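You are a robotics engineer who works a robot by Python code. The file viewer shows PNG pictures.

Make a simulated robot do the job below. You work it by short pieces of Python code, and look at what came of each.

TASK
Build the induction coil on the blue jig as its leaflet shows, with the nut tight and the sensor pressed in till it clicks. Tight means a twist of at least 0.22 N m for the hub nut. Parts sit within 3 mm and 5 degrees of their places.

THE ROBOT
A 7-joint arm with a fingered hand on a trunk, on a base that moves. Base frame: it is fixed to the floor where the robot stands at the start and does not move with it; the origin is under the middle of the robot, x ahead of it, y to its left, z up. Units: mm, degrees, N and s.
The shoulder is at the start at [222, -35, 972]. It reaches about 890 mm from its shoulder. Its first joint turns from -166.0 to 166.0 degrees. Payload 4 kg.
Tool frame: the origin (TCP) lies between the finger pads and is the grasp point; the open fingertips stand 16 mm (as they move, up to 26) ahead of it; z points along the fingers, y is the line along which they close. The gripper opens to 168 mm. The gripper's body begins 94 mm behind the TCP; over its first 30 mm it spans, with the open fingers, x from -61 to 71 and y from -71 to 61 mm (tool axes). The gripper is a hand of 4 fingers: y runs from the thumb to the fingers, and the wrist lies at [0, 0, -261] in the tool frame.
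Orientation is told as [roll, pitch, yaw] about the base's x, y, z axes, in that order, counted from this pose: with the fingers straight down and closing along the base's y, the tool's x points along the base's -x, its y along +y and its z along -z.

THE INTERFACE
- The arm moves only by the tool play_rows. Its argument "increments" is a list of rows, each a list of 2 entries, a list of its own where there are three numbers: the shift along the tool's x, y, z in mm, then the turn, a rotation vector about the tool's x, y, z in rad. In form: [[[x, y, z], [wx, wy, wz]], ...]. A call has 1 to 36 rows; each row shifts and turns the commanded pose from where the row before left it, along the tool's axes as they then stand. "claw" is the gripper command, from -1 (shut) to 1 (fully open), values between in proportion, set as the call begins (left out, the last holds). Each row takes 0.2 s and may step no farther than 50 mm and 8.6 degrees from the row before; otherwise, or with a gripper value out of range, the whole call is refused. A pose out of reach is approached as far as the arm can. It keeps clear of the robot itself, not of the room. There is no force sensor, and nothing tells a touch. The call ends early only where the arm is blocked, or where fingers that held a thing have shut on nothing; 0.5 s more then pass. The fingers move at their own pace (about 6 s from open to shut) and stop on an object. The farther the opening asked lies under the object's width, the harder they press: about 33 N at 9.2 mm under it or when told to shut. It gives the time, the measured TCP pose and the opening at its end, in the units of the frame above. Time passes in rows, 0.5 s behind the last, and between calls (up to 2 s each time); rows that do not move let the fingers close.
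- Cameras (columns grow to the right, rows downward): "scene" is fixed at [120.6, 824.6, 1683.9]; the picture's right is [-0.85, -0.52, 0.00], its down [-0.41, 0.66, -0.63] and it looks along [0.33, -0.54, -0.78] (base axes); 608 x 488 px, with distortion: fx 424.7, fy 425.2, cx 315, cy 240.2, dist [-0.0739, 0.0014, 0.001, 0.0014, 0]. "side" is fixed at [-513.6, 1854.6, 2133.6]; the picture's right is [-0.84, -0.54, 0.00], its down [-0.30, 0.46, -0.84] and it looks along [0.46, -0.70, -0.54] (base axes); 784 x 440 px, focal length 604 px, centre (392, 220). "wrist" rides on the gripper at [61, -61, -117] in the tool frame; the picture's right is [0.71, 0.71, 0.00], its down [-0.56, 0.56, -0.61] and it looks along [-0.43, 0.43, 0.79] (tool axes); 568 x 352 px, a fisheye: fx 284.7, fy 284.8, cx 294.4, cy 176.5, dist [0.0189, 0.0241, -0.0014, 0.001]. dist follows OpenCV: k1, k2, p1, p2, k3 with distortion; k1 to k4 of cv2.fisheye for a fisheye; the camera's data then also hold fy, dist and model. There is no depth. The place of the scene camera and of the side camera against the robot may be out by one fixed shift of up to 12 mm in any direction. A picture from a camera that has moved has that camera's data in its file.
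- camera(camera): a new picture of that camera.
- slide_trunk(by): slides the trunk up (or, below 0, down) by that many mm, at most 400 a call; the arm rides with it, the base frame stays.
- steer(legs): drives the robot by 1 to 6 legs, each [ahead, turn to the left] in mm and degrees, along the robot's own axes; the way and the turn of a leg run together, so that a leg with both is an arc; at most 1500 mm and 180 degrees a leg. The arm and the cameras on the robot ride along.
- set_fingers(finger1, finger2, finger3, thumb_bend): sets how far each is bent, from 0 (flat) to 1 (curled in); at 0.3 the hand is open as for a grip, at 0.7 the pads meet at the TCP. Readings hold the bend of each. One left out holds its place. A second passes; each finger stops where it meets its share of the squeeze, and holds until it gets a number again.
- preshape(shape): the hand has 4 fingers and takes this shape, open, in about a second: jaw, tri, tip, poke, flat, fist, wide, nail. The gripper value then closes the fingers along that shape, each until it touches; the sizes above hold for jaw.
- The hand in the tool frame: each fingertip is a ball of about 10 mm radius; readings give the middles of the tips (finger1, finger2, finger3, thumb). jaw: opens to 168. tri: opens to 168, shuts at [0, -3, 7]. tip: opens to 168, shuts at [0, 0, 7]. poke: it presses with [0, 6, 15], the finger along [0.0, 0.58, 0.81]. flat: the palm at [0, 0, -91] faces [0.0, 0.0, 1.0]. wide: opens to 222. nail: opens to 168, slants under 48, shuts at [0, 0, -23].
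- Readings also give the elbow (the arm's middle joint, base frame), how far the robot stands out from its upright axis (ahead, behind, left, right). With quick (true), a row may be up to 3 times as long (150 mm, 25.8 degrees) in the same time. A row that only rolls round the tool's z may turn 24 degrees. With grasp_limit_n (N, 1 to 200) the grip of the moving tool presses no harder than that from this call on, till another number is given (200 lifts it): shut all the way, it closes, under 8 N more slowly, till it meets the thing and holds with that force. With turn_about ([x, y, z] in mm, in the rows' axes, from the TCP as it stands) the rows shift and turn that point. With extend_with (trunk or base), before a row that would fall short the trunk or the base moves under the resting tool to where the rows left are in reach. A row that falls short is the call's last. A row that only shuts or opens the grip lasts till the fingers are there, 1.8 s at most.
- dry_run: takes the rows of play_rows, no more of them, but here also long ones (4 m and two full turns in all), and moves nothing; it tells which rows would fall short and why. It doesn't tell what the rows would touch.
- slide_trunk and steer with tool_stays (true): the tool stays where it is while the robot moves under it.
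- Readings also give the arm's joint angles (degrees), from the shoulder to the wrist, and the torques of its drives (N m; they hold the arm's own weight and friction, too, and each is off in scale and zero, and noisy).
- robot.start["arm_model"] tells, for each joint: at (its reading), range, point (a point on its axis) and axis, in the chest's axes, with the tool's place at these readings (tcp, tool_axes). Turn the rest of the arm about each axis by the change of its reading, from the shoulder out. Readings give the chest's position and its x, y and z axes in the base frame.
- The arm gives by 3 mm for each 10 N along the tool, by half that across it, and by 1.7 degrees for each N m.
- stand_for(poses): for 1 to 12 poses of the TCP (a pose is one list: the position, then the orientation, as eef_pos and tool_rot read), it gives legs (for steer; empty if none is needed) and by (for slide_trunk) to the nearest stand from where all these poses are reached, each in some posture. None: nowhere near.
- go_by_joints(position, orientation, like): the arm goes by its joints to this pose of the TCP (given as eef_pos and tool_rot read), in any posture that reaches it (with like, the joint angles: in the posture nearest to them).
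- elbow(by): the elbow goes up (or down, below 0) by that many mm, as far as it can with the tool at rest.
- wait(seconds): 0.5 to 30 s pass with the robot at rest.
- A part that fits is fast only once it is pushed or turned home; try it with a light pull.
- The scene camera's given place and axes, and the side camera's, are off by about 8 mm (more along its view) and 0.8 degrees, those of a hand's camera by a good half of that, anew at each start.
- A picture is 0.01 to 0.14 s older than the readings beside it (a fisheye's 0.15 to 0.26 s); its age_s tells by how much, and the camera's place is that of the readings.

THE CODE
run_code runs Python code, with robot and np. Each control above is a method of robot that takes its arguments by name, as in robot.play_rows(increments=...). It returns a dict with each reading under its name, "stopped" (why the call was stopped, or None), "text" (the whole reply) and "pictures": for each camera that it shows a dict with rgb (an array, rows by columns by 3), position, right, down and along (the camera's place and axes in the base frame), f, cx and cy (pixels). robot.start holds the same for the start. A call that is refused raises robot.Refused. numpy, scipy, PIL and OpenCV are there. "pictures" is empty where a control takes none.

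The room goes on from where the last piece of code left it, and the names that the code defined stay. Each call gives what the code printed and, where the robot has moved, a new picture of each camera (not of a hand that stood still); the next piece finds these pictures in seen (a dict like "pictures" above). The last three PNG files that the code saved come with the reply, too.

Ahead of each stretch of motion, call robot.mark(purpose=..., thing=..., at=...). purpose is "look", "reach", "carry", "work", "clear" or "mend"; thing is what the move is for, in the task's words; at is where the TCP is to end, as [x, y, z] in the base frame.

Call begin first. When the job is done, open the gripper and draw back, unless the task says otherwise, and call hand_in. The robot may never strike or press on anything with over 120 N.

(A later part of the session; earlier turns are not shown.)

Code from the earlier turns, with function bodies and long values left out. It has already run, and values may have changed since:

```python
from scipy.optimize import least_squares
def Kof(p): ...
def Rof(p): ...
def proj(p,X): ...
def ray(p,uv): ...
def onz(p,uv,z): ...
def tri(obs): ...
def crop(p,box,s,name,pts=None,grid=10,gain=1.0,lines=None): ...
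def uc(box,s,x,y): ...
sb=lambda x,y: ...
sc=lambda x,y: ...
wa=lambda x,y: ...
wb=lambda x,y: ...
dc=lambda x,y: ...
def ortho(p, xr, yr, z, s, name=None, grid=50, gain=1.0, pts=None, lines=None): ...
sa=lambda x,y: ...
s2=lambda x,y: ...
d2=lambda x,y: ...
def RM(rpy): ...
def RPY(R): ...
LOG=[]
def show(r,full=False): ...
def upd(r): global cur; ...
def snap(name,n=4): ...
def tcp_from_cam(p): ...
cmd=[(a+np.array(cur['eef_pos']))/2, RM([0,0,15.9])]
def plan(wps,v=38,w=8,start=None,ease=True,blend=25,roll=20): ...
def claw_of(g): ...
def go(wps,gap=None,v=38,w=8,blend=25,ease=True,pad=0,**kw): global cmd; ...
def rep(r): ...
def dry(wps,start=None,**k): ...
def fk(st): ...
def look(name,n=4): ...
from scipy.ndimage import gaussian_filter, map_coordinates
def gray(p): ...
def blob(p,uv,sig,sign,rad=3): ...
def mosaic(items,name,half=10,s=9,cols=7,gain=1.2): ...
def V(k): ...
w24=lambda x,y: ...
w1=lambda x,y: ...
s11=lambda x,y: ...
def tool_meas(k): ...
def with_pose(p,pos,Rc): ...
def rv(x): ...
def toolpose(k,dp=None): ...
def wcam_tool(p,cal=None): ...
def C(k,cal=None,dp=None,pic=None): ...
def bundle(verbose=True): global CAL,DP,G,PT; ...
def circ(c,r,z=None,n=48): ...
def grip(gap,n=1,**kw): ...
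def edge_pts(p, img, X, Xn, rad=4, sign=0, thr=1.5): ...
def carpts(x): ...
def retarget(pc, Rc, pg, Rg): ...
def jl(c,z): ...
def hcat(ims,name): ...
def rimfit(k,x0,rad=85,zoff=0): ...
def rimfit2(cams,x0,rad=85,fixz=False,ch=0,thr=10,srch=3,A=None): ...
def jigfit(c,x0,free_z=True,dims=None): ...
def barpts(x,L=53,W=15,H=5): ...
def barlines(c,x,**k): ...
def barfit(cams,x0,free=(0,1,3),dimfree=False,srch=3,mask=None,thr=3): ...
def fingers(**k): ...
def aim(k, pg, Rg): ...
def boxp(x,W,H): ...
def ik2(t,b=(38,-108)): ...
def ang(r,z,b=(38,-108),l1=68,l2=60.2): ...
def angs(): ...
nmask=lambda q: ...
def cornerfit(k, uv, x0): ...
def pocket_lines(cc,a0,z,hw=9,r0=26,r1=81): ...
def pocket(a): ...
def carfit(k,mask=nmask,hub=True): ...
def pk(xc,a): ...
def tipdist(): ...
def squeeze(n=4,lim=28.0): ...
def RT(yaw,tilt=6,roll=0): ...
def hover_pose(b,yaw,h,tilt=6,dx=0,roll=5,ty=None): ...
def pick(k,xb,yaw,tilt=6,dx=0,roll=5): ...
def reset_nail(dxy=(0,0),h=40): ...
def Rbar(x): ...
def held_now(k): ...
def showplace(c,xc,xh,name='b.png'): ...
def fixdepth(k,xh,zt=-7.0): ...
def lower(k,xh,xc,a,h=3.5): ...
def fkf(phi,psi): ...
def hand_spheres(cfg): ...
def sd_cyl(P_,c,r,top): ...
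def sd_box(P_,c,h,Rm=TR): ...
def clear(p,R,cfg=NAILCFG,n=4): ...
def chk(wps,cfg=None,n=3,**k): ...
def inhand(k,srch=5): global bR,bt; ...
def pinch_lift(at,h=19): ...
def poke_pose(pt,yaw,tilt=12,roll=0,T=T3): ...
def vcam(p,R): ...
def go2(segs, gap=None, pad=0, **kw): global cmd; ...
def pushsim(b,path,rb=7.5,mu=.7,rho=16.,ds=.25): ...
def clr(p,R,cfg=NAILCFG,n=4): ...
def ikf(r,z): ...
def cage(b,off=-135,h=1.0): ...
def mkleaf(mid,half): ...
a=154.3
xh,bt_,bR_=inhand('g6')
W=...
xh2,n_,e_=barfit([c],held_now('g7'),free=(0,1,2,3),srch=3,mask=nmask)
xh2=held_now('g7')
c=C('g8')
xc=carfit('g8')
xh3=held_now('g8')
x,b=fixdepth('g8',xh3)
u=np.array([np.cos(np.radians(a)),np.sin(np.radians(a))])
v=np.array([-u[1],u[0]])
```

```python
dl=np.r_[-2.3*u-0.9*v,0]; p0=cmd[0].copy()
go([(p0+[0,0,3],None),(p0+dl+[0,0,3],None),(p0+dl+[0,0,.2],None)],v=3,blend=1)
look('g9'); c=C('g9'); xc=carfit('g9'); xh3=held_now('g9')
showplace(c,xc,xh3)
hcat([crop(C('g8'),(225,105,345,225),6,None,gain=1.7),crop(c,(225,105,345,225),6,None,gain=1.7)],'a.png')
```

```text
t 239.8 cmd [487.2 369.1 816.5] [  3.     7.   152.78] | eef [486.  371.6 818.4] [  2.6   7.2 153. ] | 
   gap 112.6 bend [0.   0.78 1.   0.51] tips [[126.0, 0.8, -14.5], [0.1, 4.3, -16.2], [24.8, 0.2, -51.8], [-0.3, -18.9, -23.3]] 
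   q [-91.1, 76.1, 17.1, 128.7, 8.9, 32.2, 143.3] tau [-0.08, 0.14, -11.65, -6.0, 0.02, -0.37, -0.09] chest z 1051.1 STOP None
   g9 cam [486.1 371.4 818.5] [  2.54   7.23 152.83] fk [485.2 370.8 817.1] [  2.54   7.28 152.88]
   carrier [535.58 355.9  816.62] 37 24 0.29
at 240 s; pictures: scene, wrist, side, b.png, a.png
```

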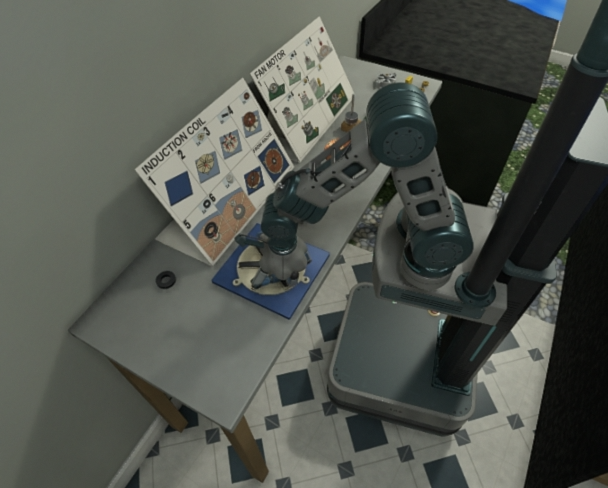

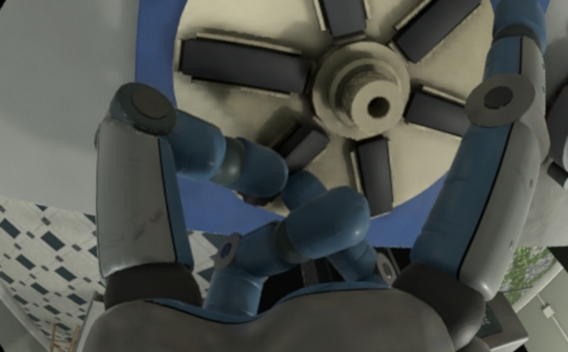

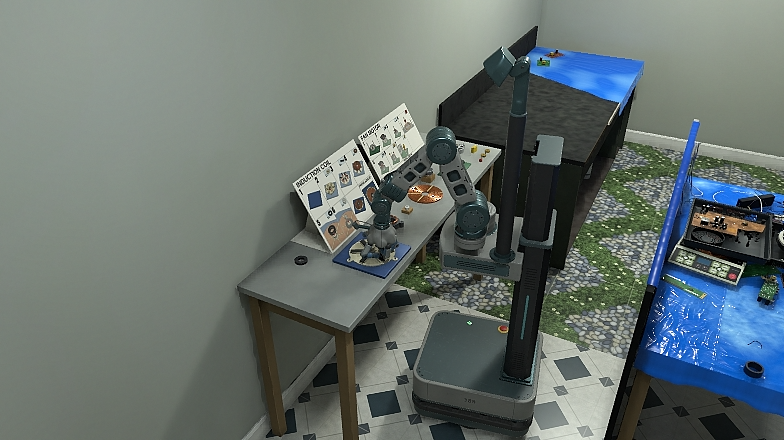

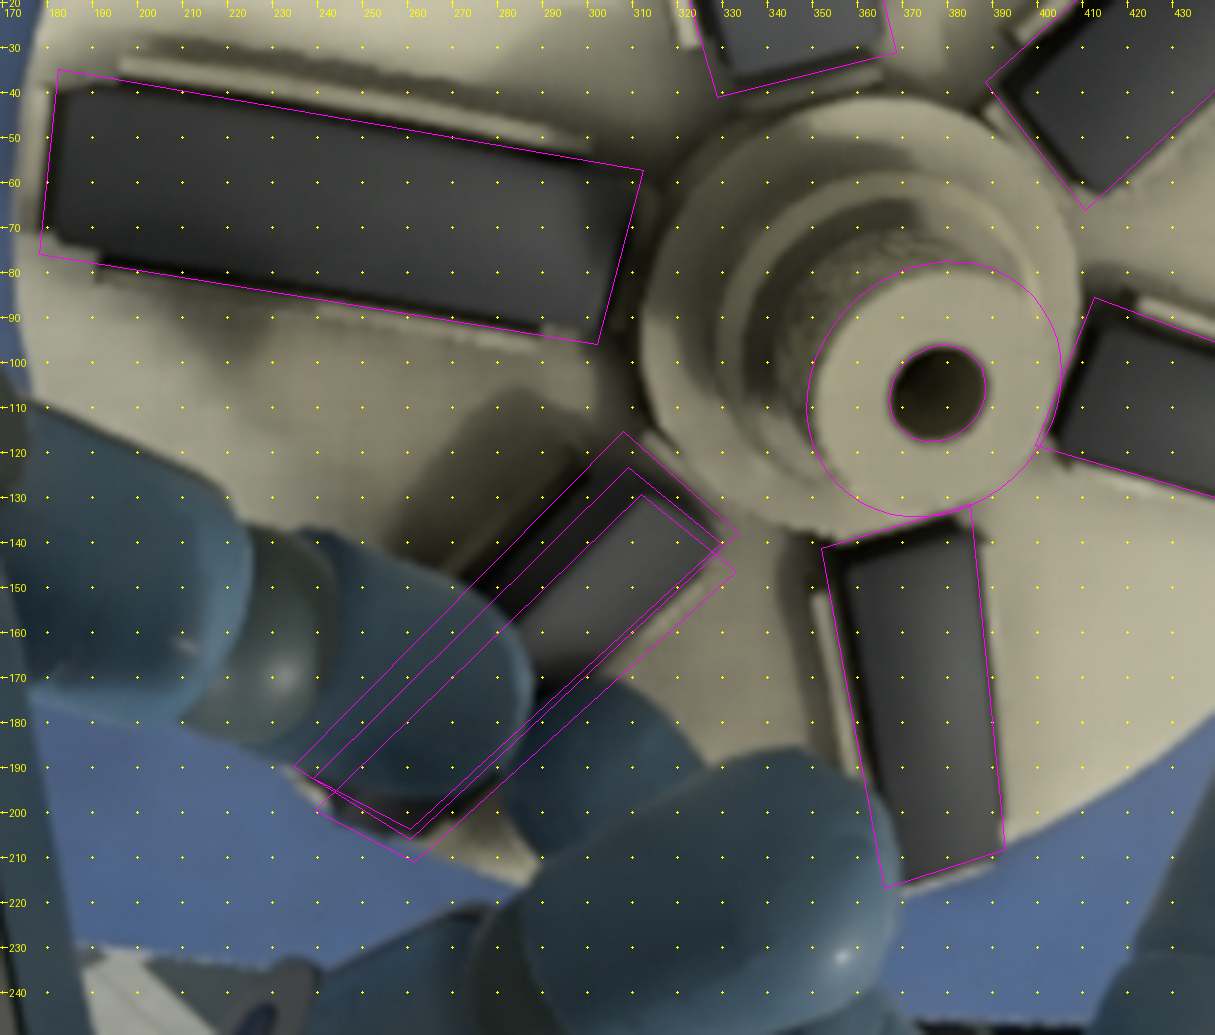

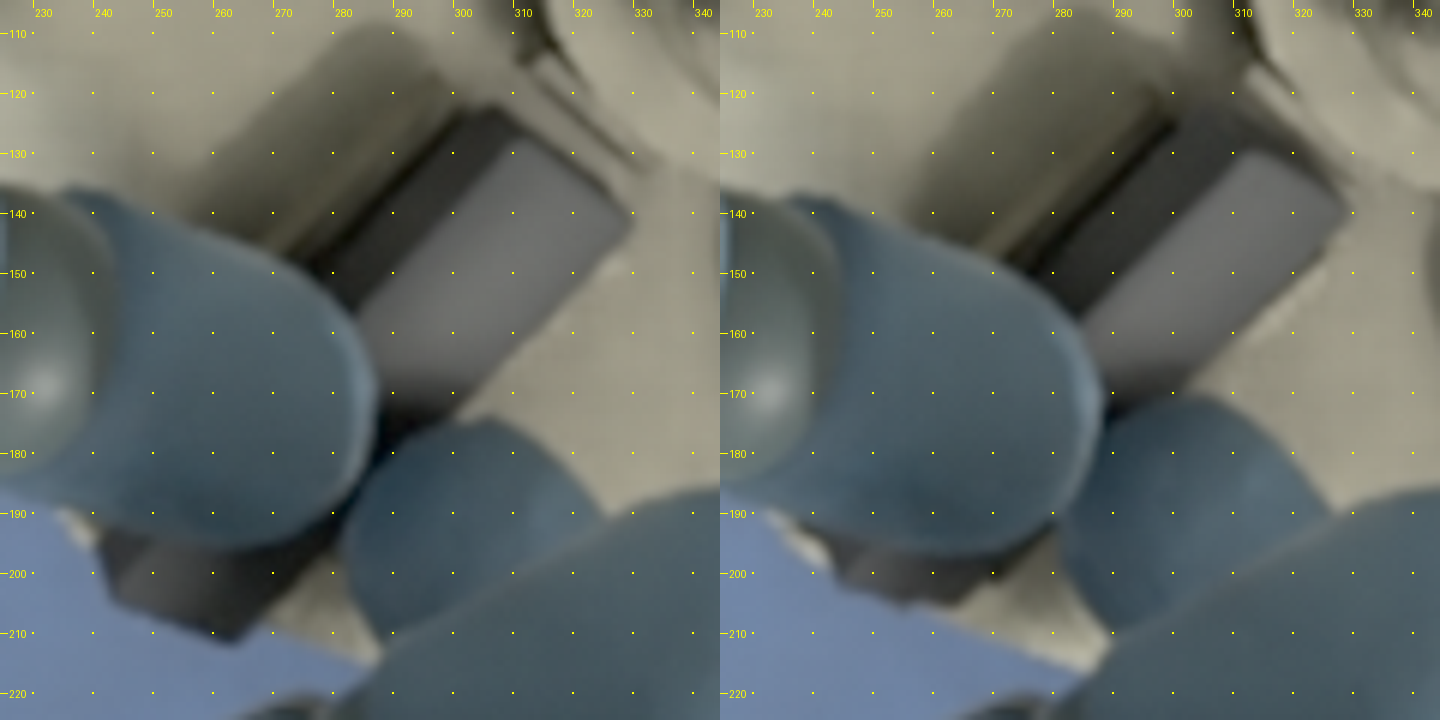

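```python
W=[(cmd[0]+[0,0,14],None),(cmd[0]+[3,-2,52],None),(cmd[0]+[32,-30,92],RT(-192,5,2))]
robot.mark(purpose='clear',thing='ferrite bar',at=W[-1][0].round(1).tolist())
go(W,gap=17,v=24,blend=10,grasp_limit_n=45)
look('g10'); c=C('g10'); crop(c,(100,0,480,250),3.4,'a.png',gain=1.3,grid=20)
cs=C('S',pic='g10'); cd=C('D',pic='g10'); hcat([crop(cs,(228,226,314,300),8,None,gain=1.2),crop(cd,(340,225,405,275),11,None,gain=1.2)],'b.png')
hcat([crop(C('g4'),(410,35,535,170),5,None,gain=1.2),crop(C('g3'),(455,165,568,295),5,None,gain=1.2),crop(C('e2'),(355,195,435,275),5,None,gain=1.2)],'c.png')
```

```text
t 241.5 cmd [519.2 339.1 908.5] [  2.   5. 168.] | eef [517.5 339.  908.2] [  1.8   5.1 168.1] | 
   gap 17.3 bend [0.05 0.74 0.06 0.51] tips [[124.2, -0.3, -14.0], [0.6, 18.1, -23.7], [-122.5, -0.4, -11.4], [-0.5, -17.5, -22.4]] 
   q [-83.6, 78.7, 1.9, 125.4, 6.6, 49.0, 117.7] tau [-0.41, -0.16, -10.06, -8.82, 0.16, -0.37, -0.1] chest z 1051.0 STOP None
   g10 cam [517.2 340.4 908.6] [  1.8    5.34 168.02] fk [517.3 339.9 907.9] [  1.74   5.29 168.05]
at 241 s; pictures: scene, wrist, side, a.png, b.png, c.png
```

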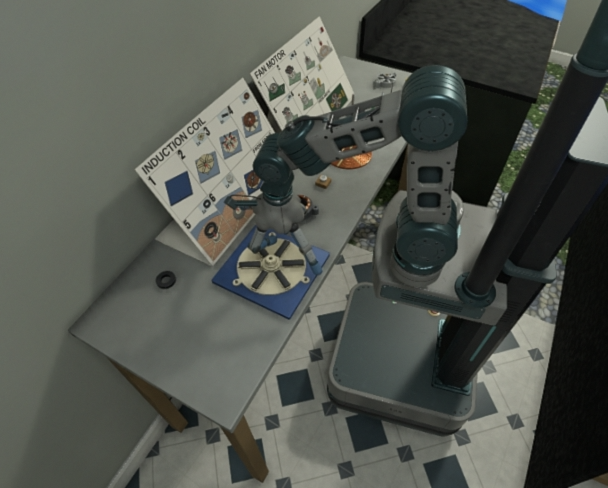

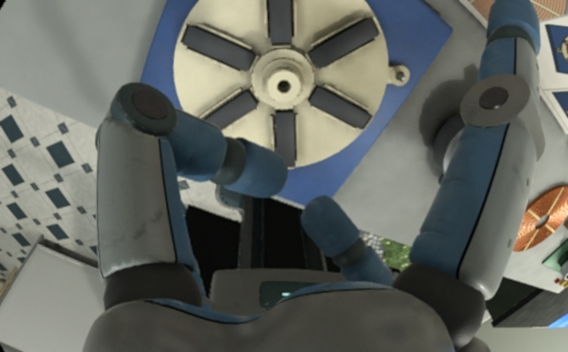

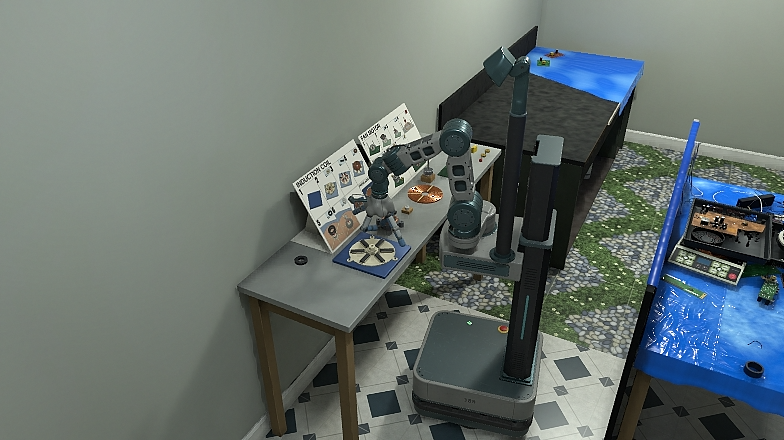

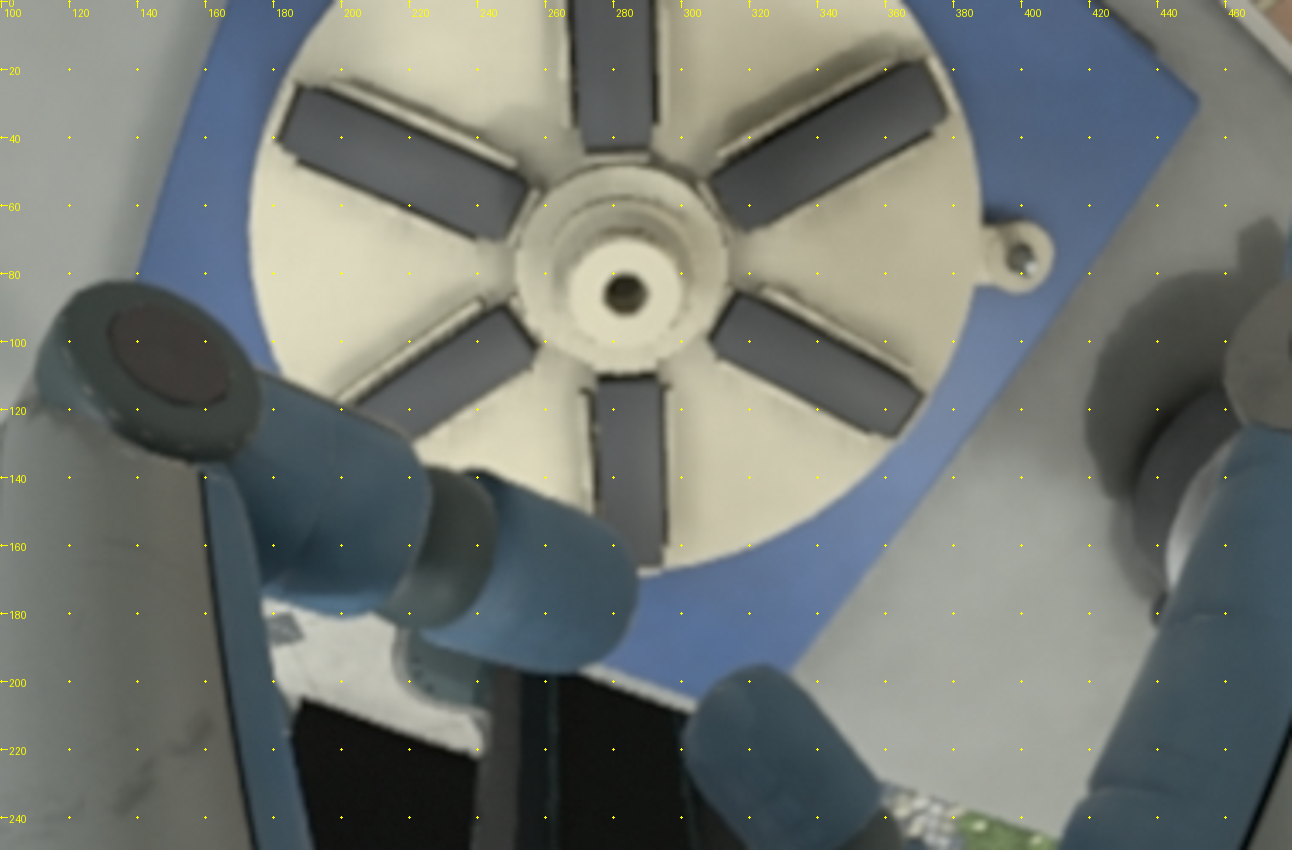

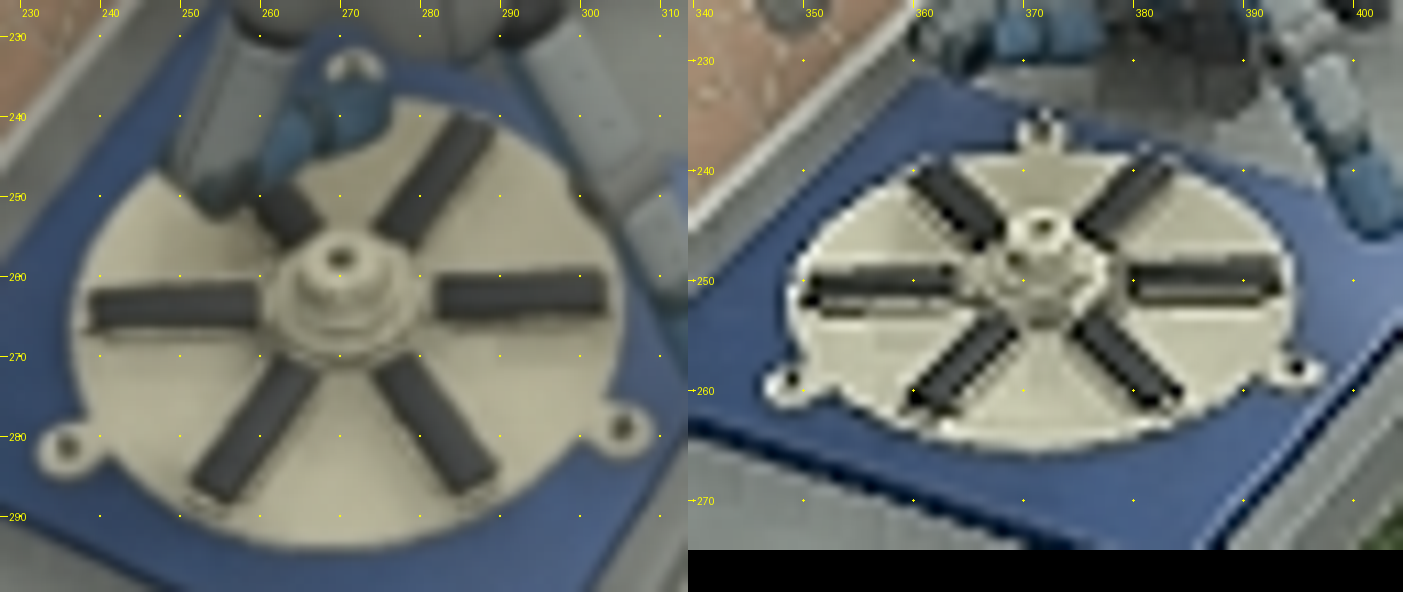

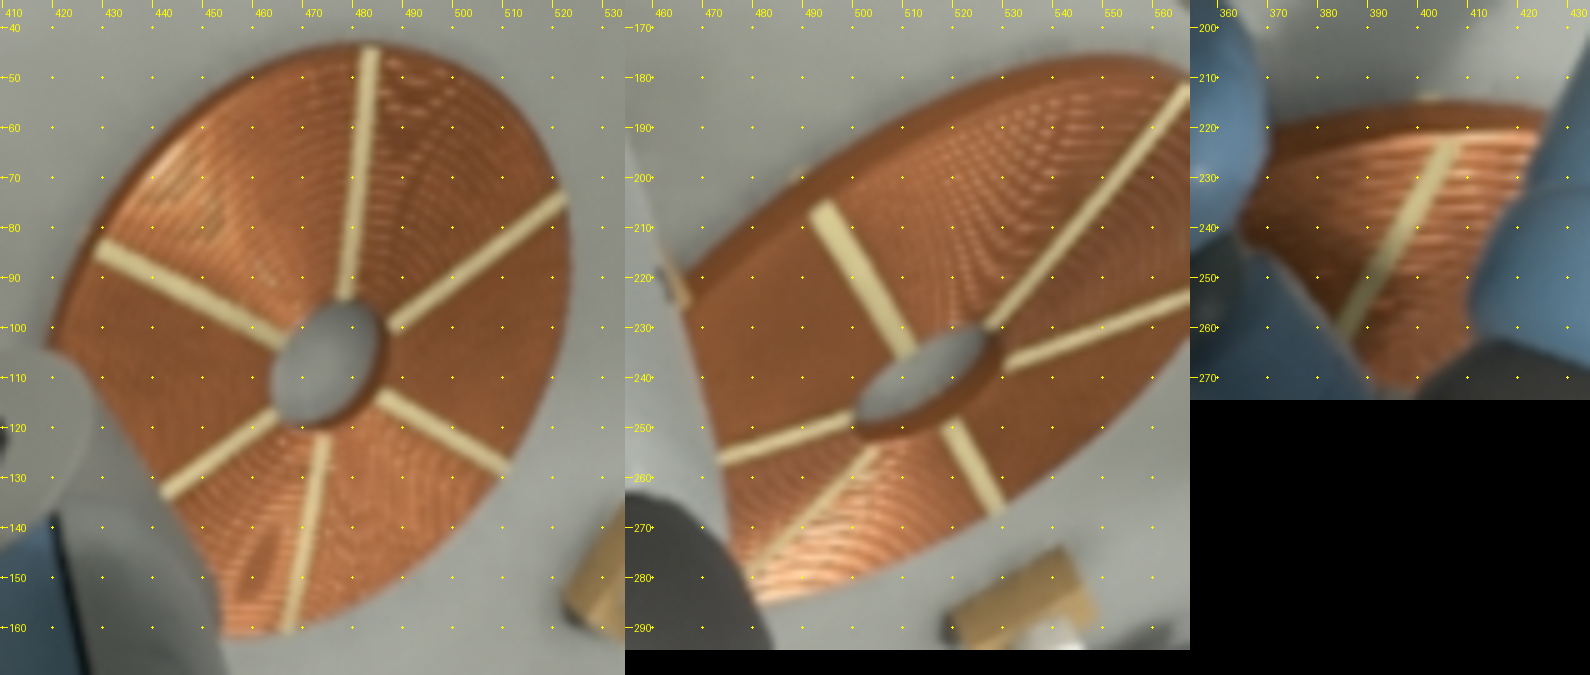

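```python
def height(c,b,t,z0=801):
    B=onz(c,b,z0); s=least_squares(lambda h:proj(c,B+[0,0,h[0]])-t,[5]); return B.round(1),s.x.round(2),s.fun.round(2)
print(height(C('g3'),(490.3,200.0),(494.3,205.3)),height(C('e2'),(402.6,215),(406,221.3)),height(C('g3'),(516,243.5),(519,247.8)))
sat=lambda im:im[...,0]-im[...,2]
def coilfit(cams,x0,free=(0,1,3,4,5),srch=4,masks=None):
    # x: centre of the underside (3), R, r, H, tilt about x, y
    x=np.r_[np.array(x0,float),np.zeros(8-len(x0))]; fr=list(free); A=np.radians(np.arange(0,360,2.)); Ah=np.radians(np.arange(0,360,6.))
    def pts(x,c,d=0,x_=None):
        out=[]; x_=x if x_ is None else x_; Rc=rv([x[6],x[7],0])
        for AA,rad,sg in((A,x[3],1),(Ah,x[4],-1)):
            n=np.c_[np.cos(AA),np.sin(AA),0*AA]; facing=(((c['position']-x_[:3]-n*(x_[3] if sg>0 else x_[4]))*n).sum(1)*sg>0)
            n=np.c_[np.cos(AA+d),np.sin(AA+d),0*AA]; out.append(x[:3]+(n*rad+np.outer(~facing,[0,0,x[5]]))@Rc.T)
        return np.concatenate(out)
    for it in range(4):
        xx0=x.copy(); E=[list(edge_pts(c,sat(np.asarray(c['rgb'],float)),pts(x,c),pts(x,c,.01),rad=srch if it<2 else 2.5,thr=6)) for c in cams]
        if masks:
            for e,m in zip(E,masks): e[2]=e[2]&m(e[0])
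        def res(y):
            xx=x.copy(); xx[fr]=y; return np.concatenate([((proj(c,pts(xx,c,0,xx0))-e)*n).sum(1)[ok] for c,(e,n,ok) in zip(cams,E)])
        s=least_squares(res,x[fr],loss='cauchy',f_scale=.4); x[fr]=s.x
    return x,sum(e[2].sum() for e in E),np.median(np.abs(s.fun)).round(2)
def spokes(c,x):
    im=np.asarray(c['rgb'],float); g=im[...,1]-.65*im[...,0]; best=[]
    for a_ in np.arange(0,60,.25):
        AA=np.radians(a_+60*np.arange(6))[:,None]; rr=np.arange(22,74,2.)[None]
        P_=np.stack([x[0]+rr*np.cos(AA),x[1]+rr*np.sin(AA),0*AA+0*rr+x[2]+x[5]],-1).reshape(-1,3); q=proj(c,P_)
        best.append((map_coordinates(im[...,1],[q[:,1],q[:,0]],order=1,mode='nearest').mean(),a_))
    b=np.array(best); i=b[:,0].argmax(); w_=np.clip(b[:,0]-(b[:,0].max()+np.median(b[:,0]))/2,0,None); d=(b[:,1]-b[i,1]+30)%60-30
    return round(float(b[i,1]+(w_*d).sum()/w_.sum()),2)
for k in ('g1','g3','g4'):
    x,n_,e_=coilfit([C(k)],[591.6,-133.5,801,77.5,16.5,6]); print(k,x.round(2),n_,e_,spokes(C(k),x))
cs=C('S',pic='a2'); cd=C('D',pic='a2'); x,n_,e_=coilfit([cs,cd],[591.6,-133.5,801,77.5,16.5,6],free=(0,1),srch=2); print(x.round(1))
```

```text
(array([ 593.5, -211.1,  801. ]), array([6.28]), array([-0.4 ,  0.26])) (array([ 527.8, -180.2,  801. ]), array([5.51]), array([ 0.2 , -0.11])) (array([ 585.1, -120.9,  801. ]), array([5.84]), array([-0.38,  0.22]))
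g1 [ 592.92 -142.13  801.     73.28   17.23    5.99    0.      0.  ] 169 0.1 34.65
g3 [ 586.79 -135.8   801.     75.89   16.66    5.07    0.      0.  ] 150 0.1 35.1
g4 [ 592.05 -133.23  801.     75.49   17.38    4.79    0.      0.  ] 197 0.1 34.05
[ 591.4 -131.3  801.    77.5   16.5    6.     0.     0. ]
at 241 s; pictures: none, as the robot has not moved
```

```python
for L in LOG:
    if L['time_s']<92:
        t=np.array(L['fingertips']); R=RM(L['tool_rot']); w=np.array(L['eef_pos'])+t@R.T
        print(L['time_s'],np.round(L['eef_pos'],1).tolist(),np.round(L['tool_rot'],0).tolist(),L['finger_gap'],'r',np.round([t[0,0],t[1,1],-t[2,0],-t[3,1]],1).tolist(),'tz',t[:,2].round(1).tolist(),'Z',w[:,2].round(1).tolist(),'tau',L['joint torques'][2:4])
```

```text
8, 11.4, 123.8, 11.3] tz [-13.4, -18.6, -12.6, -8.3] Z [873.4, 878.0, 871.4, 867.7] tau [-9.39, -7.15]
28.0 [496.5, 41.1, 859.4] [0.0, 0.0, -87.0] 115.7 r [123.8, 22.3, 123.8, 36.7] tz [-13.4, -4.5, -12.6, 7.3] Z [873.4, 863.9, 871.4, 852.1] tau [-9.29, -7.17]
29.5 [496.6, 37.4, 830.2] [0.0, -0.0, -87.0] 115.7 r [123.8, 29.8, 123.8, 36.7] tz [-13.4, 1.9, -12.6, 7.3] Z [843.0, 828.4, 843.4, 822.8] tau [-10.44, -6.28]
30.8 [496.6, 37.4, 830.2] [0.0, -0.0, -87.0] 114.4 r [123.8, 29.5, 123.8, 30.3] tz [-13.4, 5.4, -12.6, 7.1] Z [843.0, 824.9, 843.4, 823.0] tau [-10.09, -6.41]
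31.9 [494.8, 38.4, 817.4] [0.0, -0.0, -87.0] 114.0 r [123.8, 30.6, 123.8, 29.7] tz [-13.4, 6.6, -12.6, 6.8] Z [830.4, 810.9, 830.4, 810.6] tau [-10.06, -5.36]
32.7 [494.3, 37.1, 819.7] [0.0, -0.0, -87.0] 113.5 r [123.8, 27.4, 123.8, 27.8] tz [-13.4, 7.4, -12.6, 8.3] Z [832.5, 812.3, 832.9, 811.4] tau [-8.51, -5.23]
33.8 [494.4, 37.1, 819.8] [0.0, -0.0, -87.0] 113.3 r [123.8, 26.1, 123.8, 27.2] tz [-13.4, 8.4, -12.6, 7.9] Z [832.6, 811.4, 833.0, 811.9] tau [-9.81, -6.07]
35.1 [494.4, 37.1, 819.5] [0.0, -0.0, -87.0] 112.1 r [123.8, 19.5, 123.8, 18.2] tz [-13.4, 8.1, -12.6, 9.3] Z [832.3, 811.4, 832.7, 810.2] tau [-9.69, -5.98]
36.1 [494.5, 37.3, 821.6] [0.0, -0.0, -87.0] 110.2 r [123.8, 19.8, 123.8, 3.4] tz [-13.4, 8.4, -12.6, 2.0] Z [834.6, 813.4, 834.6, 819.6] tau [-8.77, -5.16]
37.4 [495.6, 36.5, 819.7] [0.0, -0.0, -87.0] 110.5 r [123.8, 24.9, 123.8, 12.8] tz [-13.4, 7.8, -12.6, 3.8] Z [832.9, 812.0, 832.5, 815.9] tau [-9.91, -6.17]
38.5 [495.7, 36.4, 819.8] [0.0, -0.0, -87.0] 114.1 r [123.8, 31.3, 123.8, 31.0] tz [-13.4, 7.1, -12.6, 6.7] Z [832.8, 812.8, 832.8, 813.0] tau [-10.31, -6.15]
39.8 [488.0, 35.8, 822.5] [0.0, -0.0, -87.0] 114.1 r [123.8, 30.3, 123.8, 31.0] tz [-13.4, 6.9, -12.6, 6.7] Z [835.5, 815.8, 835.5, 815.6] tau [-10.0, -6.08]
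40.9 [480.5, 35.7, 824.7] [0.0, -0.0, -87.0] 114.1 r [123.8, 30.3, 123.8, 31.0] tz [-13.4, 6.9, -12.6, 6.7] Z [837.7, 818.0, 837.7, 817.8] tau [-9.3, -6.45]
42.3 [499.4, 37.8, 817.9] [0.0, -0.0, -87.0] 114.1 r [123.8, 30.3, 123.8, 31.0] tz [-13.4, 6.9, -12.6, 6.7] Z [830.9, 811.1, 830.9, 811.1] tau [-10.22, -5.86]
43.5 [498.8, 37.5, 821.1] [-0.0, -0.0, -87.0] 112.8 r [123.8, 25.7, 123.8, 24.0] tz [-13.4, 7.9, -12.6, 9.9] Z [833.9, 813.1, 834.4, 811.3] tau [-8.52, -6.2]
44.2 [500.6, 37.9, 821.5] [0.0, -0.0, -87.0] 112.1 r [123.8, 21.5, 123.8, 16.7] tz [-13.4, 8.1, -12.6, 10.5] Z [834.5, 813.4, 834.5, 811.0] tau [-10.66, -5.91]
45.5 [500.7, 37.9, 821.9] [0.0, -0.0, -87.0] 110.6 r [123.8, 16.4, 123.8, 8.2] tz [-13.4, 8.8, -12.6, 6.0] Z [834.9, 813.2, 834.9, 815.9] tau [-10.12, -5.77]
46.8 [500.5, 37.9, 821.5] [0.0, -0.0, -87.0] 111.4 r [123.8, 22.0, 123.8, 18.9] tz [-13.4, 9.0, -12.6, 5.6] Z [834.5, 812.5, 834.5, 815.9] tau [-10.35, -6.24]
47.9 [499.3, 37.7, 853.7] [0.0, -0.0, -87.0] 114.1 r [123.8, 28.0, 123.8, 30.2] tz [-13.4, 9.1, -12.6, 5.7] Z [866.7, 844.7, 866.7, 847.9] tau [-9.09, -7.37]
48.8 [499.4, 37.5, 853.8] [0.0, -0.0, -87.0] 168.2 r [123.8, 91.2, 123.8, 92.1] tz [-13.4, 6.4, -12.6, 8.3] Z [866.8, 847.6, 866.8, 845.3] tau [-9.31, -6.94]
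51.7 [499.4, 37.5, 853.8] [0.0, -0.0, -87.0] 29.1 r [121.9, 20.3, 122.8, 22.4] tz [-11.4, 4.9, -11.5, 5.8] Z [864.8, 848.9, 865.7, 848.0] tau [-9.4, -7.0]
53.3 [498.9, 37.8, 829.3] [0.0, -0.0, -87.0] 29.1 r [124.1, 22.6, 123.9, 23.4] tz [-11.4, 6.2, -13.8, 5.5] Z [840.3, 823.1, 843.5, 823.8] tau [-10.02, -6.13]
54.4 [501.4, 38.2, 817.9] [0.0, -0.0, -85.0] 29.1 r [124.1, 22.6, 123.9, 23.4] tz [-11.4, 6.2, -13.8, 5.5] Z [829.1, 811.7, 831.9, 812.4] tau [-10.59, -5.81]
55.9 [501.3, 38.1, 818.2] [0.0, -0.0, -85.0] 7.9 r [116.9, 13.2, 117.6, 13.9] tz [-6.3, 6.9, -6.9, 7.6] Z [824.3, 811.3, 825.3, 810.6] tau [-9.68, -5.56]
57.3 [502.2, 37.0, 832.1] [0.0, -0.0, -85.0] 0.0 r [123.9, 8.4, 122.9, 8.3] tz [-11.9, 7.1, -12.0, 6.6] Z [843.8, 825.0, 844.3, 825.5] tau [-9.65, -6.62]
58.6 [502.2, 37.0, 832.0] [0.0, -0.0, -85.0] 98.2 r [108.7, 19.3, 110.5, 26.8] tz [-1.0, 11.4, -2.1, 13.0] Z [832.8, 820.6, 834.3, 819.0] tau [-9.99, -6.49]
60.1 [502.2, 37.0, 832.0] [0.0, -0.0, -85.0] 95.4 r [92.1, 34.7, 92.6, 60.9] tz [7.9, 14.6, 7.0, 17.6] Z [823.9, 817.5, 825.2, 814.3] tau [-10.01, -6.51]
61.8 [504.1, 37.6, 831.7] [1.0, -0.0, -85.0] 92.9 r [6.0, 53.5, 48.0, 108.6] tz [4.1, 16.7, 10.8, -0.2] Z [827.6, 815.9, 821.2, 830.0] tau [-10.34, -5.99]
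63.1 [507.6, 38.3, 830.1] [1.0, -0.0, -85.0] 94.4 r [-8.4, 52.6, 40.9, 109.2] tz [-9.6, 11.5, 7.3, -2.0] Z [839.7, 819.8, 822.9, 829.6] tau [-10.34, -4.68]
64.2 [504.6, 38.7, 862.6] [2.0, -0.0, -84.0] 92.3 r [-8.4, 59.9, 40.9, 107.2] tz [-9.6, 9.0, 7.3, 0.3] Z [872.2, 855.8, 855.5, 858.4] tau [-8.09, -3.08]
65.1 [520.5, 37.8, 863.5] [0.0, -0.0, -85.0] 107.0 r [-8.4, 59.9, 40.9, 121.8] tz [-9.6, 9.0, 7.3, -10.9] Z [873.1, 854.9, 856.3, 873.6] tau [-9.31, -7.07]
66.4 [520.5, 37.2, 864.2] [0.0, 0.0, -85.0] 58.8 r [-23.8, 59.9, 40.9, 55.2] tz [-35.3, 9.0, 7.3, 8.2] Z [899.5, 855.3, 856.9, 855.9] tau [-9.72, -7.25]
67.3 [520.5, 37.2, 864.2] [0.0, 0.0, -85.0] 167.5 r [112.9, 92.5, 115.4, 90.4] tz [-5.3, 8.1, -5.5, 8.4] Z [869.5, 856.3, 869.7, 855.6] tau [-9.9, -7.44]
70.2 [520.5, 37.2, 864.2] [0.0, 0.0, -85.0] 20.0 r [121.2, 16.7, 121.6, 17.0] tz [-9.7, -26.3, -10.0, -26.1] Z [873.9, 890.5, 874.2, 890.3] tau [-9.68, -7.3]
71.5 [520.5, 37.2, 864.2] [0.0, 0.0, -85.0] 68.9 r [72.0, 18.8, 74.6, 18.7] tz [15.0, -23.8, 14.5, -23.1] Z [849.2, 888.0, 849.7, 887.3] tau [-9.76, -7.3]
73.4 [506.3, 37.8, 846.3] [0.0, 0.0, -85.0] 22.0 r [5.4, 18.8, 7.4, 18.7] tz [8.4, -23.8, 6.6, -23.1] Z [837.9, 870.1, 839.7, 869.4] tau [-9.45, -7.13]
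74.4 [503.9, 37.0, 840.4] [0.0, 0.0, -85.0] 22.0 r [5.4, 18.8, 7.4, 18.7] tz [8.4, -23.8, 6.6, -23.1] Z [832.0, 864.2, 833.8, 863.5] tau [-9.88, -6.41]
75.7 [503.9, 36.9, 840.6] [0.0, 0.0, -85.0] 58.1 r [57.9, 18.8, -18.3, 20.3] tz [16.3, -23.8, -13.8, -22.9] Z [824.3, 864.4, 854.4, 863.5] tau [-9.72, -6.66]
77.9 [504.6, 37.1, 841.6] [-0.0, 6.0, -85.0] 113.2 r [126.5, 18.8, -23.8, 20.3] tz [-15.1, -23.8, -51.3, -22.9] Z [869.6, 865.2, 895.1, 864.4] tau [-9.89, -6.81]
79.7 [504.0, 39.9, 787.5] [0.0, 6.0, -85.0] 117.2 r [131.2, 18.8, -23.8, 20.3] tz [-19.5, -23.8, -51.3, -22.9] Z [821.1, 811.2, 841.1, 810.1] tau [-11.22, -5.13]
80.1 [503.7, 41.5, 787.8] [0.0, 6.0, -85.0] 117.2 r [131.2, 18.8, -23.8, 19.0] tz [-19.5, -23.8, -51.3, -24.4] Z [821.4, 811.5, 841.4, 812.0] tau [-11.34, -5.0]
80.9 [503.9, 41.5, 788.0] [0.0, 6.0, -85.0] 117.2 r [131.2, 16.2, -23.8, 18.7] tz [-19.5, -23.2, -51.3, -22.7] Z [821.6, 811.2, 841.6, 810.4] tau [-10.7, -4.57]
81.2 [503.9, 41.5, 788.0] [0.0, 6.0, -85.0] 117.2 r [131.2, 16.2, -23.8, 18.7] tz [-19.5, -23.2, -51.3, -22.7] Z [821.6, 811.2, 841.6, 810.4] tau [-10.64, -4.67]
82.1 [503.9, 41.5, 788.0] [0.0, 6.0, -85.0] 117.2 r [131.2, 14.0, -23.8, 18.7] tz [-19.5, -22.7, -51.3, -22.7] Z [821.6, 810.6, 841.6, 810.4] tau [-10.86, -4.44]
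82.4 [503.9, 41.5, 788.0] [0.0, 6.0, -85.0] 116.9 r [131.2, 14.0, -23.8, 18.7] tz [-19.5, -22.7, -51.3, -22.7] Z [821.6, 810.6, 841.6, 810.4] tau [-10.47, -4.45]
83.3 [504.8, 40.2, 787.6] [0.0, 6.0, -85.0] 113.8 r [126.9, 10.3, -23.8, 20.9] tz [-15.5, -22.2, -51.3, -23.7] Z [816.7, 809.7, 841.2, 811.0] tau [-10.18, -3.97]
84.6 [504.4, 40.8, 806.4] [0.0, 6.0, -85.0] 113.8 r [126.9, 8.8, -23.8, 20.9] tz [-15.5, -22.6, -51.3, -23.7] Z [835.5, 829.0, 860.0, 829.8] tau [-10.93, -5.53]
85.9 [505.2, 41.3, 788.4] [0.0, 6.0, -85.0] 113.8 r [126.9, 8.8, -23.8, 18.7] tz [-15.5, -22.6, -51.3, -24.7] Z [817.5, 811.0, 842.0, 812.9] tau [-8.72, -4.2]
86.8 [506.9, 40.4, 790.1] [0.0, 6.0, -85.0] 113.4 r [126.9, 6.1, -23.8, 20.8] tz [-15.5, -20.3, -51.3, -23.1] Z [819.2, 810.3, 843.7, 813.0] tau [-6.61, -2.11]
87.9 [505.7, 40.7, 810.3] [0.0, 6.0, -85.0] 113.4 r [126.9, 3.3, -23.8, 21.5] tz [-15.5, -18.5, -51.3, -21.0] Z [839.0, 828.7, 863.8, 831.0] tau [-10.29, -6.04]
91.6 [550.1, 305.5, 820.2] [0.0, 6.0, -86.0] 113.5 r [126.9, 3.3, -23.8, 20.2] tz [-15.5, -18.5, -51.3, -21.3] Z [848.9, 838.6, 873.7, 841.3] tau [-12.18, -6.23]
at 241 s; pictures: none, as the robot has not moved
```

```python
JO=[ikf(94,7)]*4
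XC=np.array([591.5,-133,801,75.5,17,5.5,0,0])
W=[([560,110,905],[0,0,-115]),([591.5,-133,868],[0,0,-40.7]),([591.5,-133,840],None)]
d=chk(W,JO,v=38,w=8.5,blend=20,n=4); assert d>8
robot.mark(purpose='reach',thing='coil',at=[591.5,-133,816])
upd(robot.preshape(shape='jaw'))
go(W,v=38,w=8.5,blend=20,gap=163,pad=1)
look('k1'); c=C('k1')
def coillines(c,x):
    Rc=rv([x[6],x[7],0]); A=np.radians(np.arange(0,361,4.)); n=np.c_[np.cos(A),np.sin(A),0*A]
    return [proj(c,x[:3]+(n*r+[0,0,h])@Rc.T) for r in (x[3],x[4]) for h in (0,x[5])]
x,n_,e_=coilfit([c],XC); print(x.round(2),n_,e_,spokes(c,x))
crop(c,(0,0,568,352),2.4,'a.png',lines=coillines(c,x),grid=20,gain=1.2)
```

```text
20 [(20.8, 'coil', 'f3tip', 19), (30.4, 'rblock', 'f3tip', 19), (35.6, 'rotor', 'f3tip', 19), (37.9, 'stator', 'f1tip', 12)]
t 246.7 cmd [ 591.5 -133.   840. ] [  0.    0.  -40.7] | eef [ 589.6 -131.1  838.9] [  0.1   0.1 -40.7] | 
   gap 164.2 bend [0.31 0.31 0.32 0.31] tips [[90.7, 0.1, 7.0], [0.1, 91.2, 6.9], [-90.0, -0.4, 6.9], [-0.1, -91.1, 7.5]] 
   q [-36.7, 108.2, 35.6, 91.7, -0.1, 52.8, -104.9] tau [0.65, -0.33, -18.69, -8.57, -0.13, -0.03, -0.11] chest z 1051.0 STOP None
   k1 cam [ 590.  -131.   838.7] [  0.08   0.07 -40.63] fk [ 589.7 -131.2  837.7] [  0.09   0.08 -40.63]
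[ 591.5  -134.19  801.     76.02   17.31   -0.36    0.      0.  ] 235 0.11 34.31
at 247 s; pictures: scene, wrist, side, a.png
```

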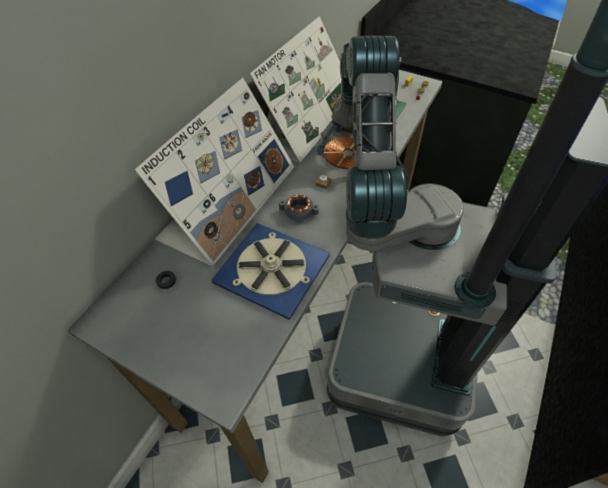

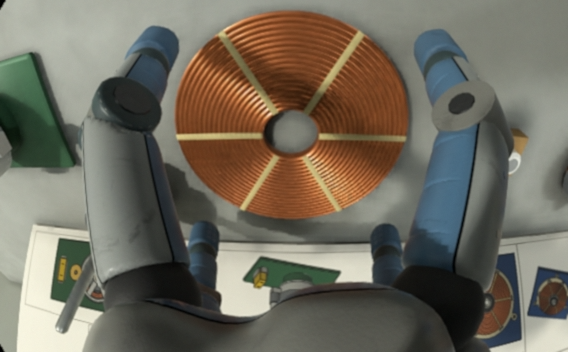

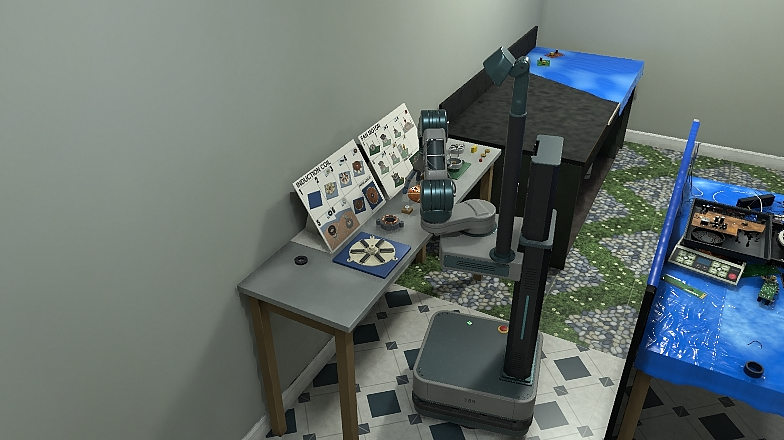

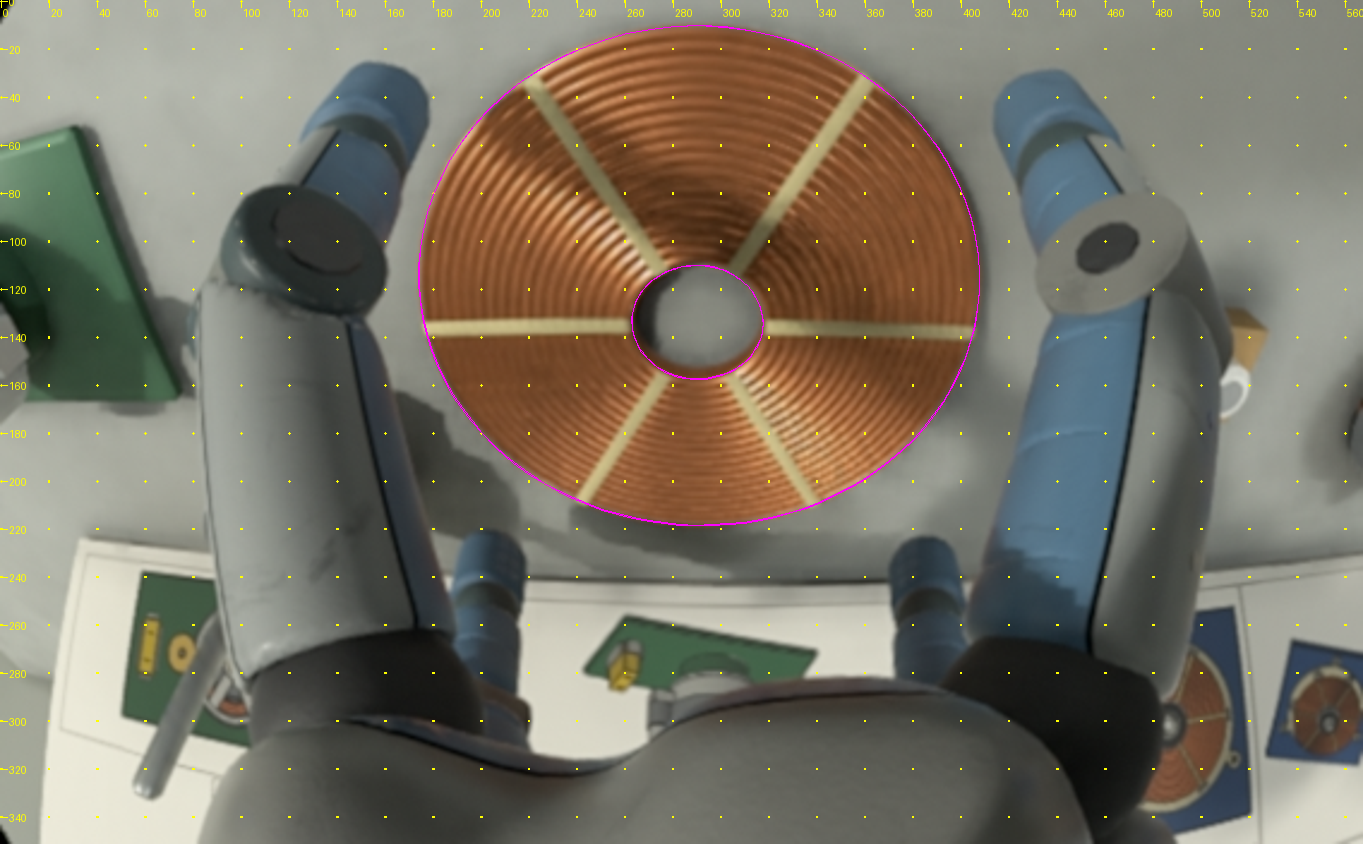

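```python
x,n_,e_=coilfit([c],[588.5,-134.3,801,73.5,16.7,5.5],free=(0,1,3,4,5)); print(x.round(2),n_,e_,spokes(c,x))
crop(c,(160,0,420,230),4.6,'a.png',lines=coillines(c,x),grid=20,gain=1.2)
```

```text
[ 588.31 -134.27  801.     73.16   16.77    5.42    0.      0.  ] 235 0.2 34.29
at 247 s; pictures: a.png
```

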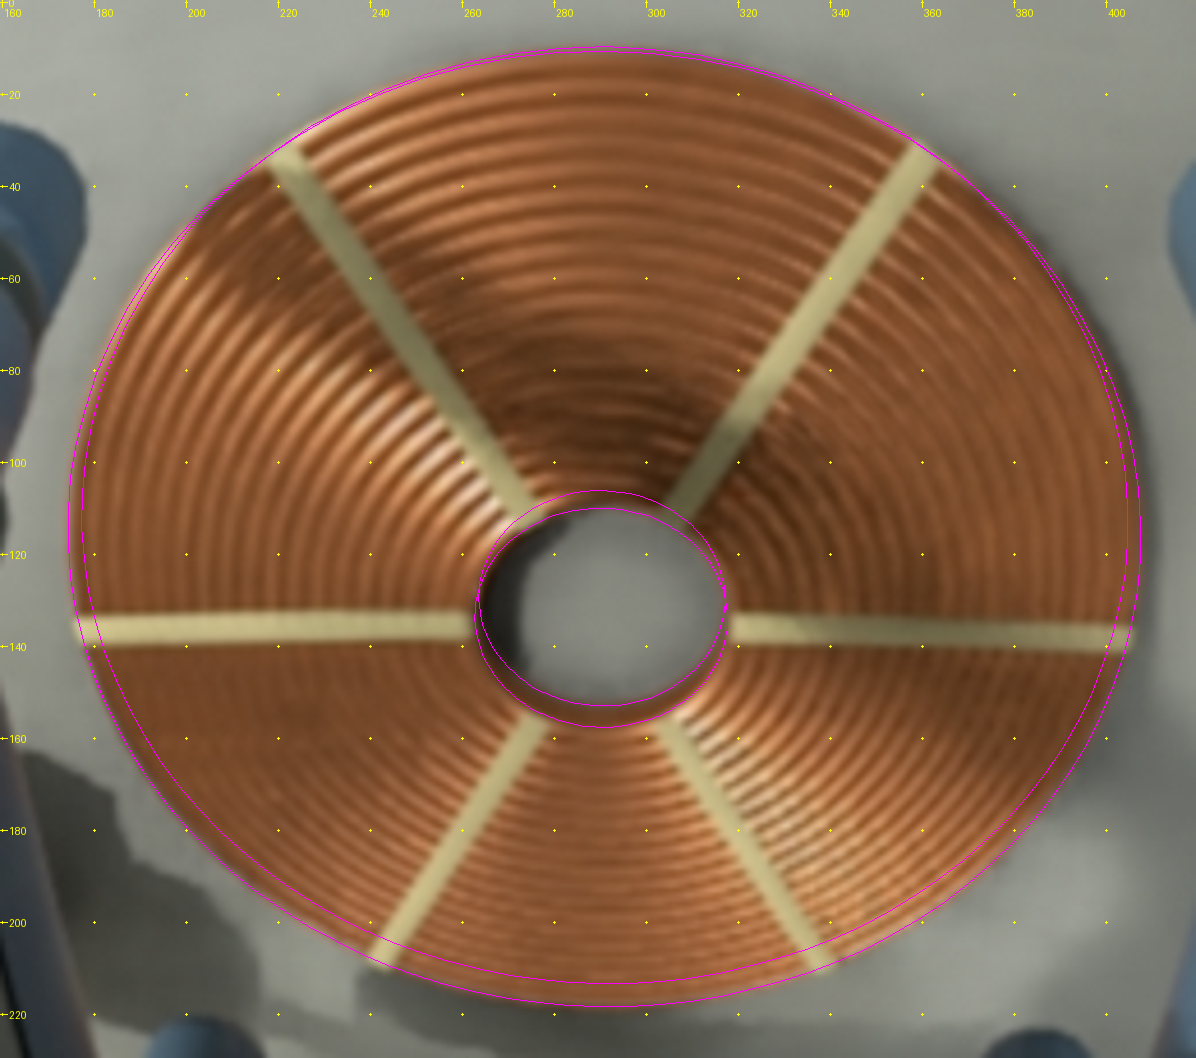

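```python
XC=x.copy()
pg,Rg=aim('k1',[588.8,-134.3,815.2],[0,0,-40.7])
go([(pg+[0,0,8],Rg),(pg,None)],v=7,blend=3,gap=157,grasp_limit_n=15)
r=grip(130,1)
look('k2'); c=C('k2'); x,n_,e_=coilfit([c],XC,free=(0,1,2)); print(x.round(2),n_,e_)
crop(c,(0,0,568,352),2.4,'a.png',lines=coillines(c,x),grid=20,gain=1.2)
```

```text
t 248.2 cmd [ 590.5 -136.2  816.9] [ -0.09  -0.08 -40.75] | eef [ 589.6 -136.1  816.2] [  0.2   0.  -40.6] | 
   gap 157.0 bend [0.32 0.32 0.32 0.32] tips [[88.4, 0.5, 6.8], [-0.2, 88.0, 6.4], [-89.2, -0.3, 6.4], [-0.4, -88.3, 7.1]] 
   q [-36.0, 107.9, 38.4, 91.9, -0.2, 49.7, -105.3] tau [-0.29, 0.08, -18.68, -7.55, 0.06, -0.17, -0.14] chest z 1050.9 STOP None
t 249.0 cmd [ 590.5 -136.2  816.9] [ -0.09  -0.08 -40.75] | eef [ 590.2 -133.8  816.5] [  0.    0.  -40.6] | 
   gap 151.0 bend [0.35 0.35 0.35 0.34] tips [[81.8, -0.2, 7.5], [-0.2, 84.6, 6.3], [-82.6, -0.1, 8.1], [-0.4, -80.7, 8.0]] 
   q [-36.1, 107.9, 38.3, 91.9, 0.0, 49.8, -105.3] tau [0.62, 0.61, -18.01, -7.29, -0.12, -0.23, -0.09] chest z 1051.1 STOP None
   k2 cam [ 590.5 -135.3  817.2] [  0.     0.04 -40.6 ] fk [ 589.8 -135.   816.7] [  0.01  -0.01 -40.61]
[ 589.01 -134.15  804.89   73.16   16.77    5.42    0.      0.  ] 228 0.3
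at 249 s; pictures: scene, wrist, side, a.png
```

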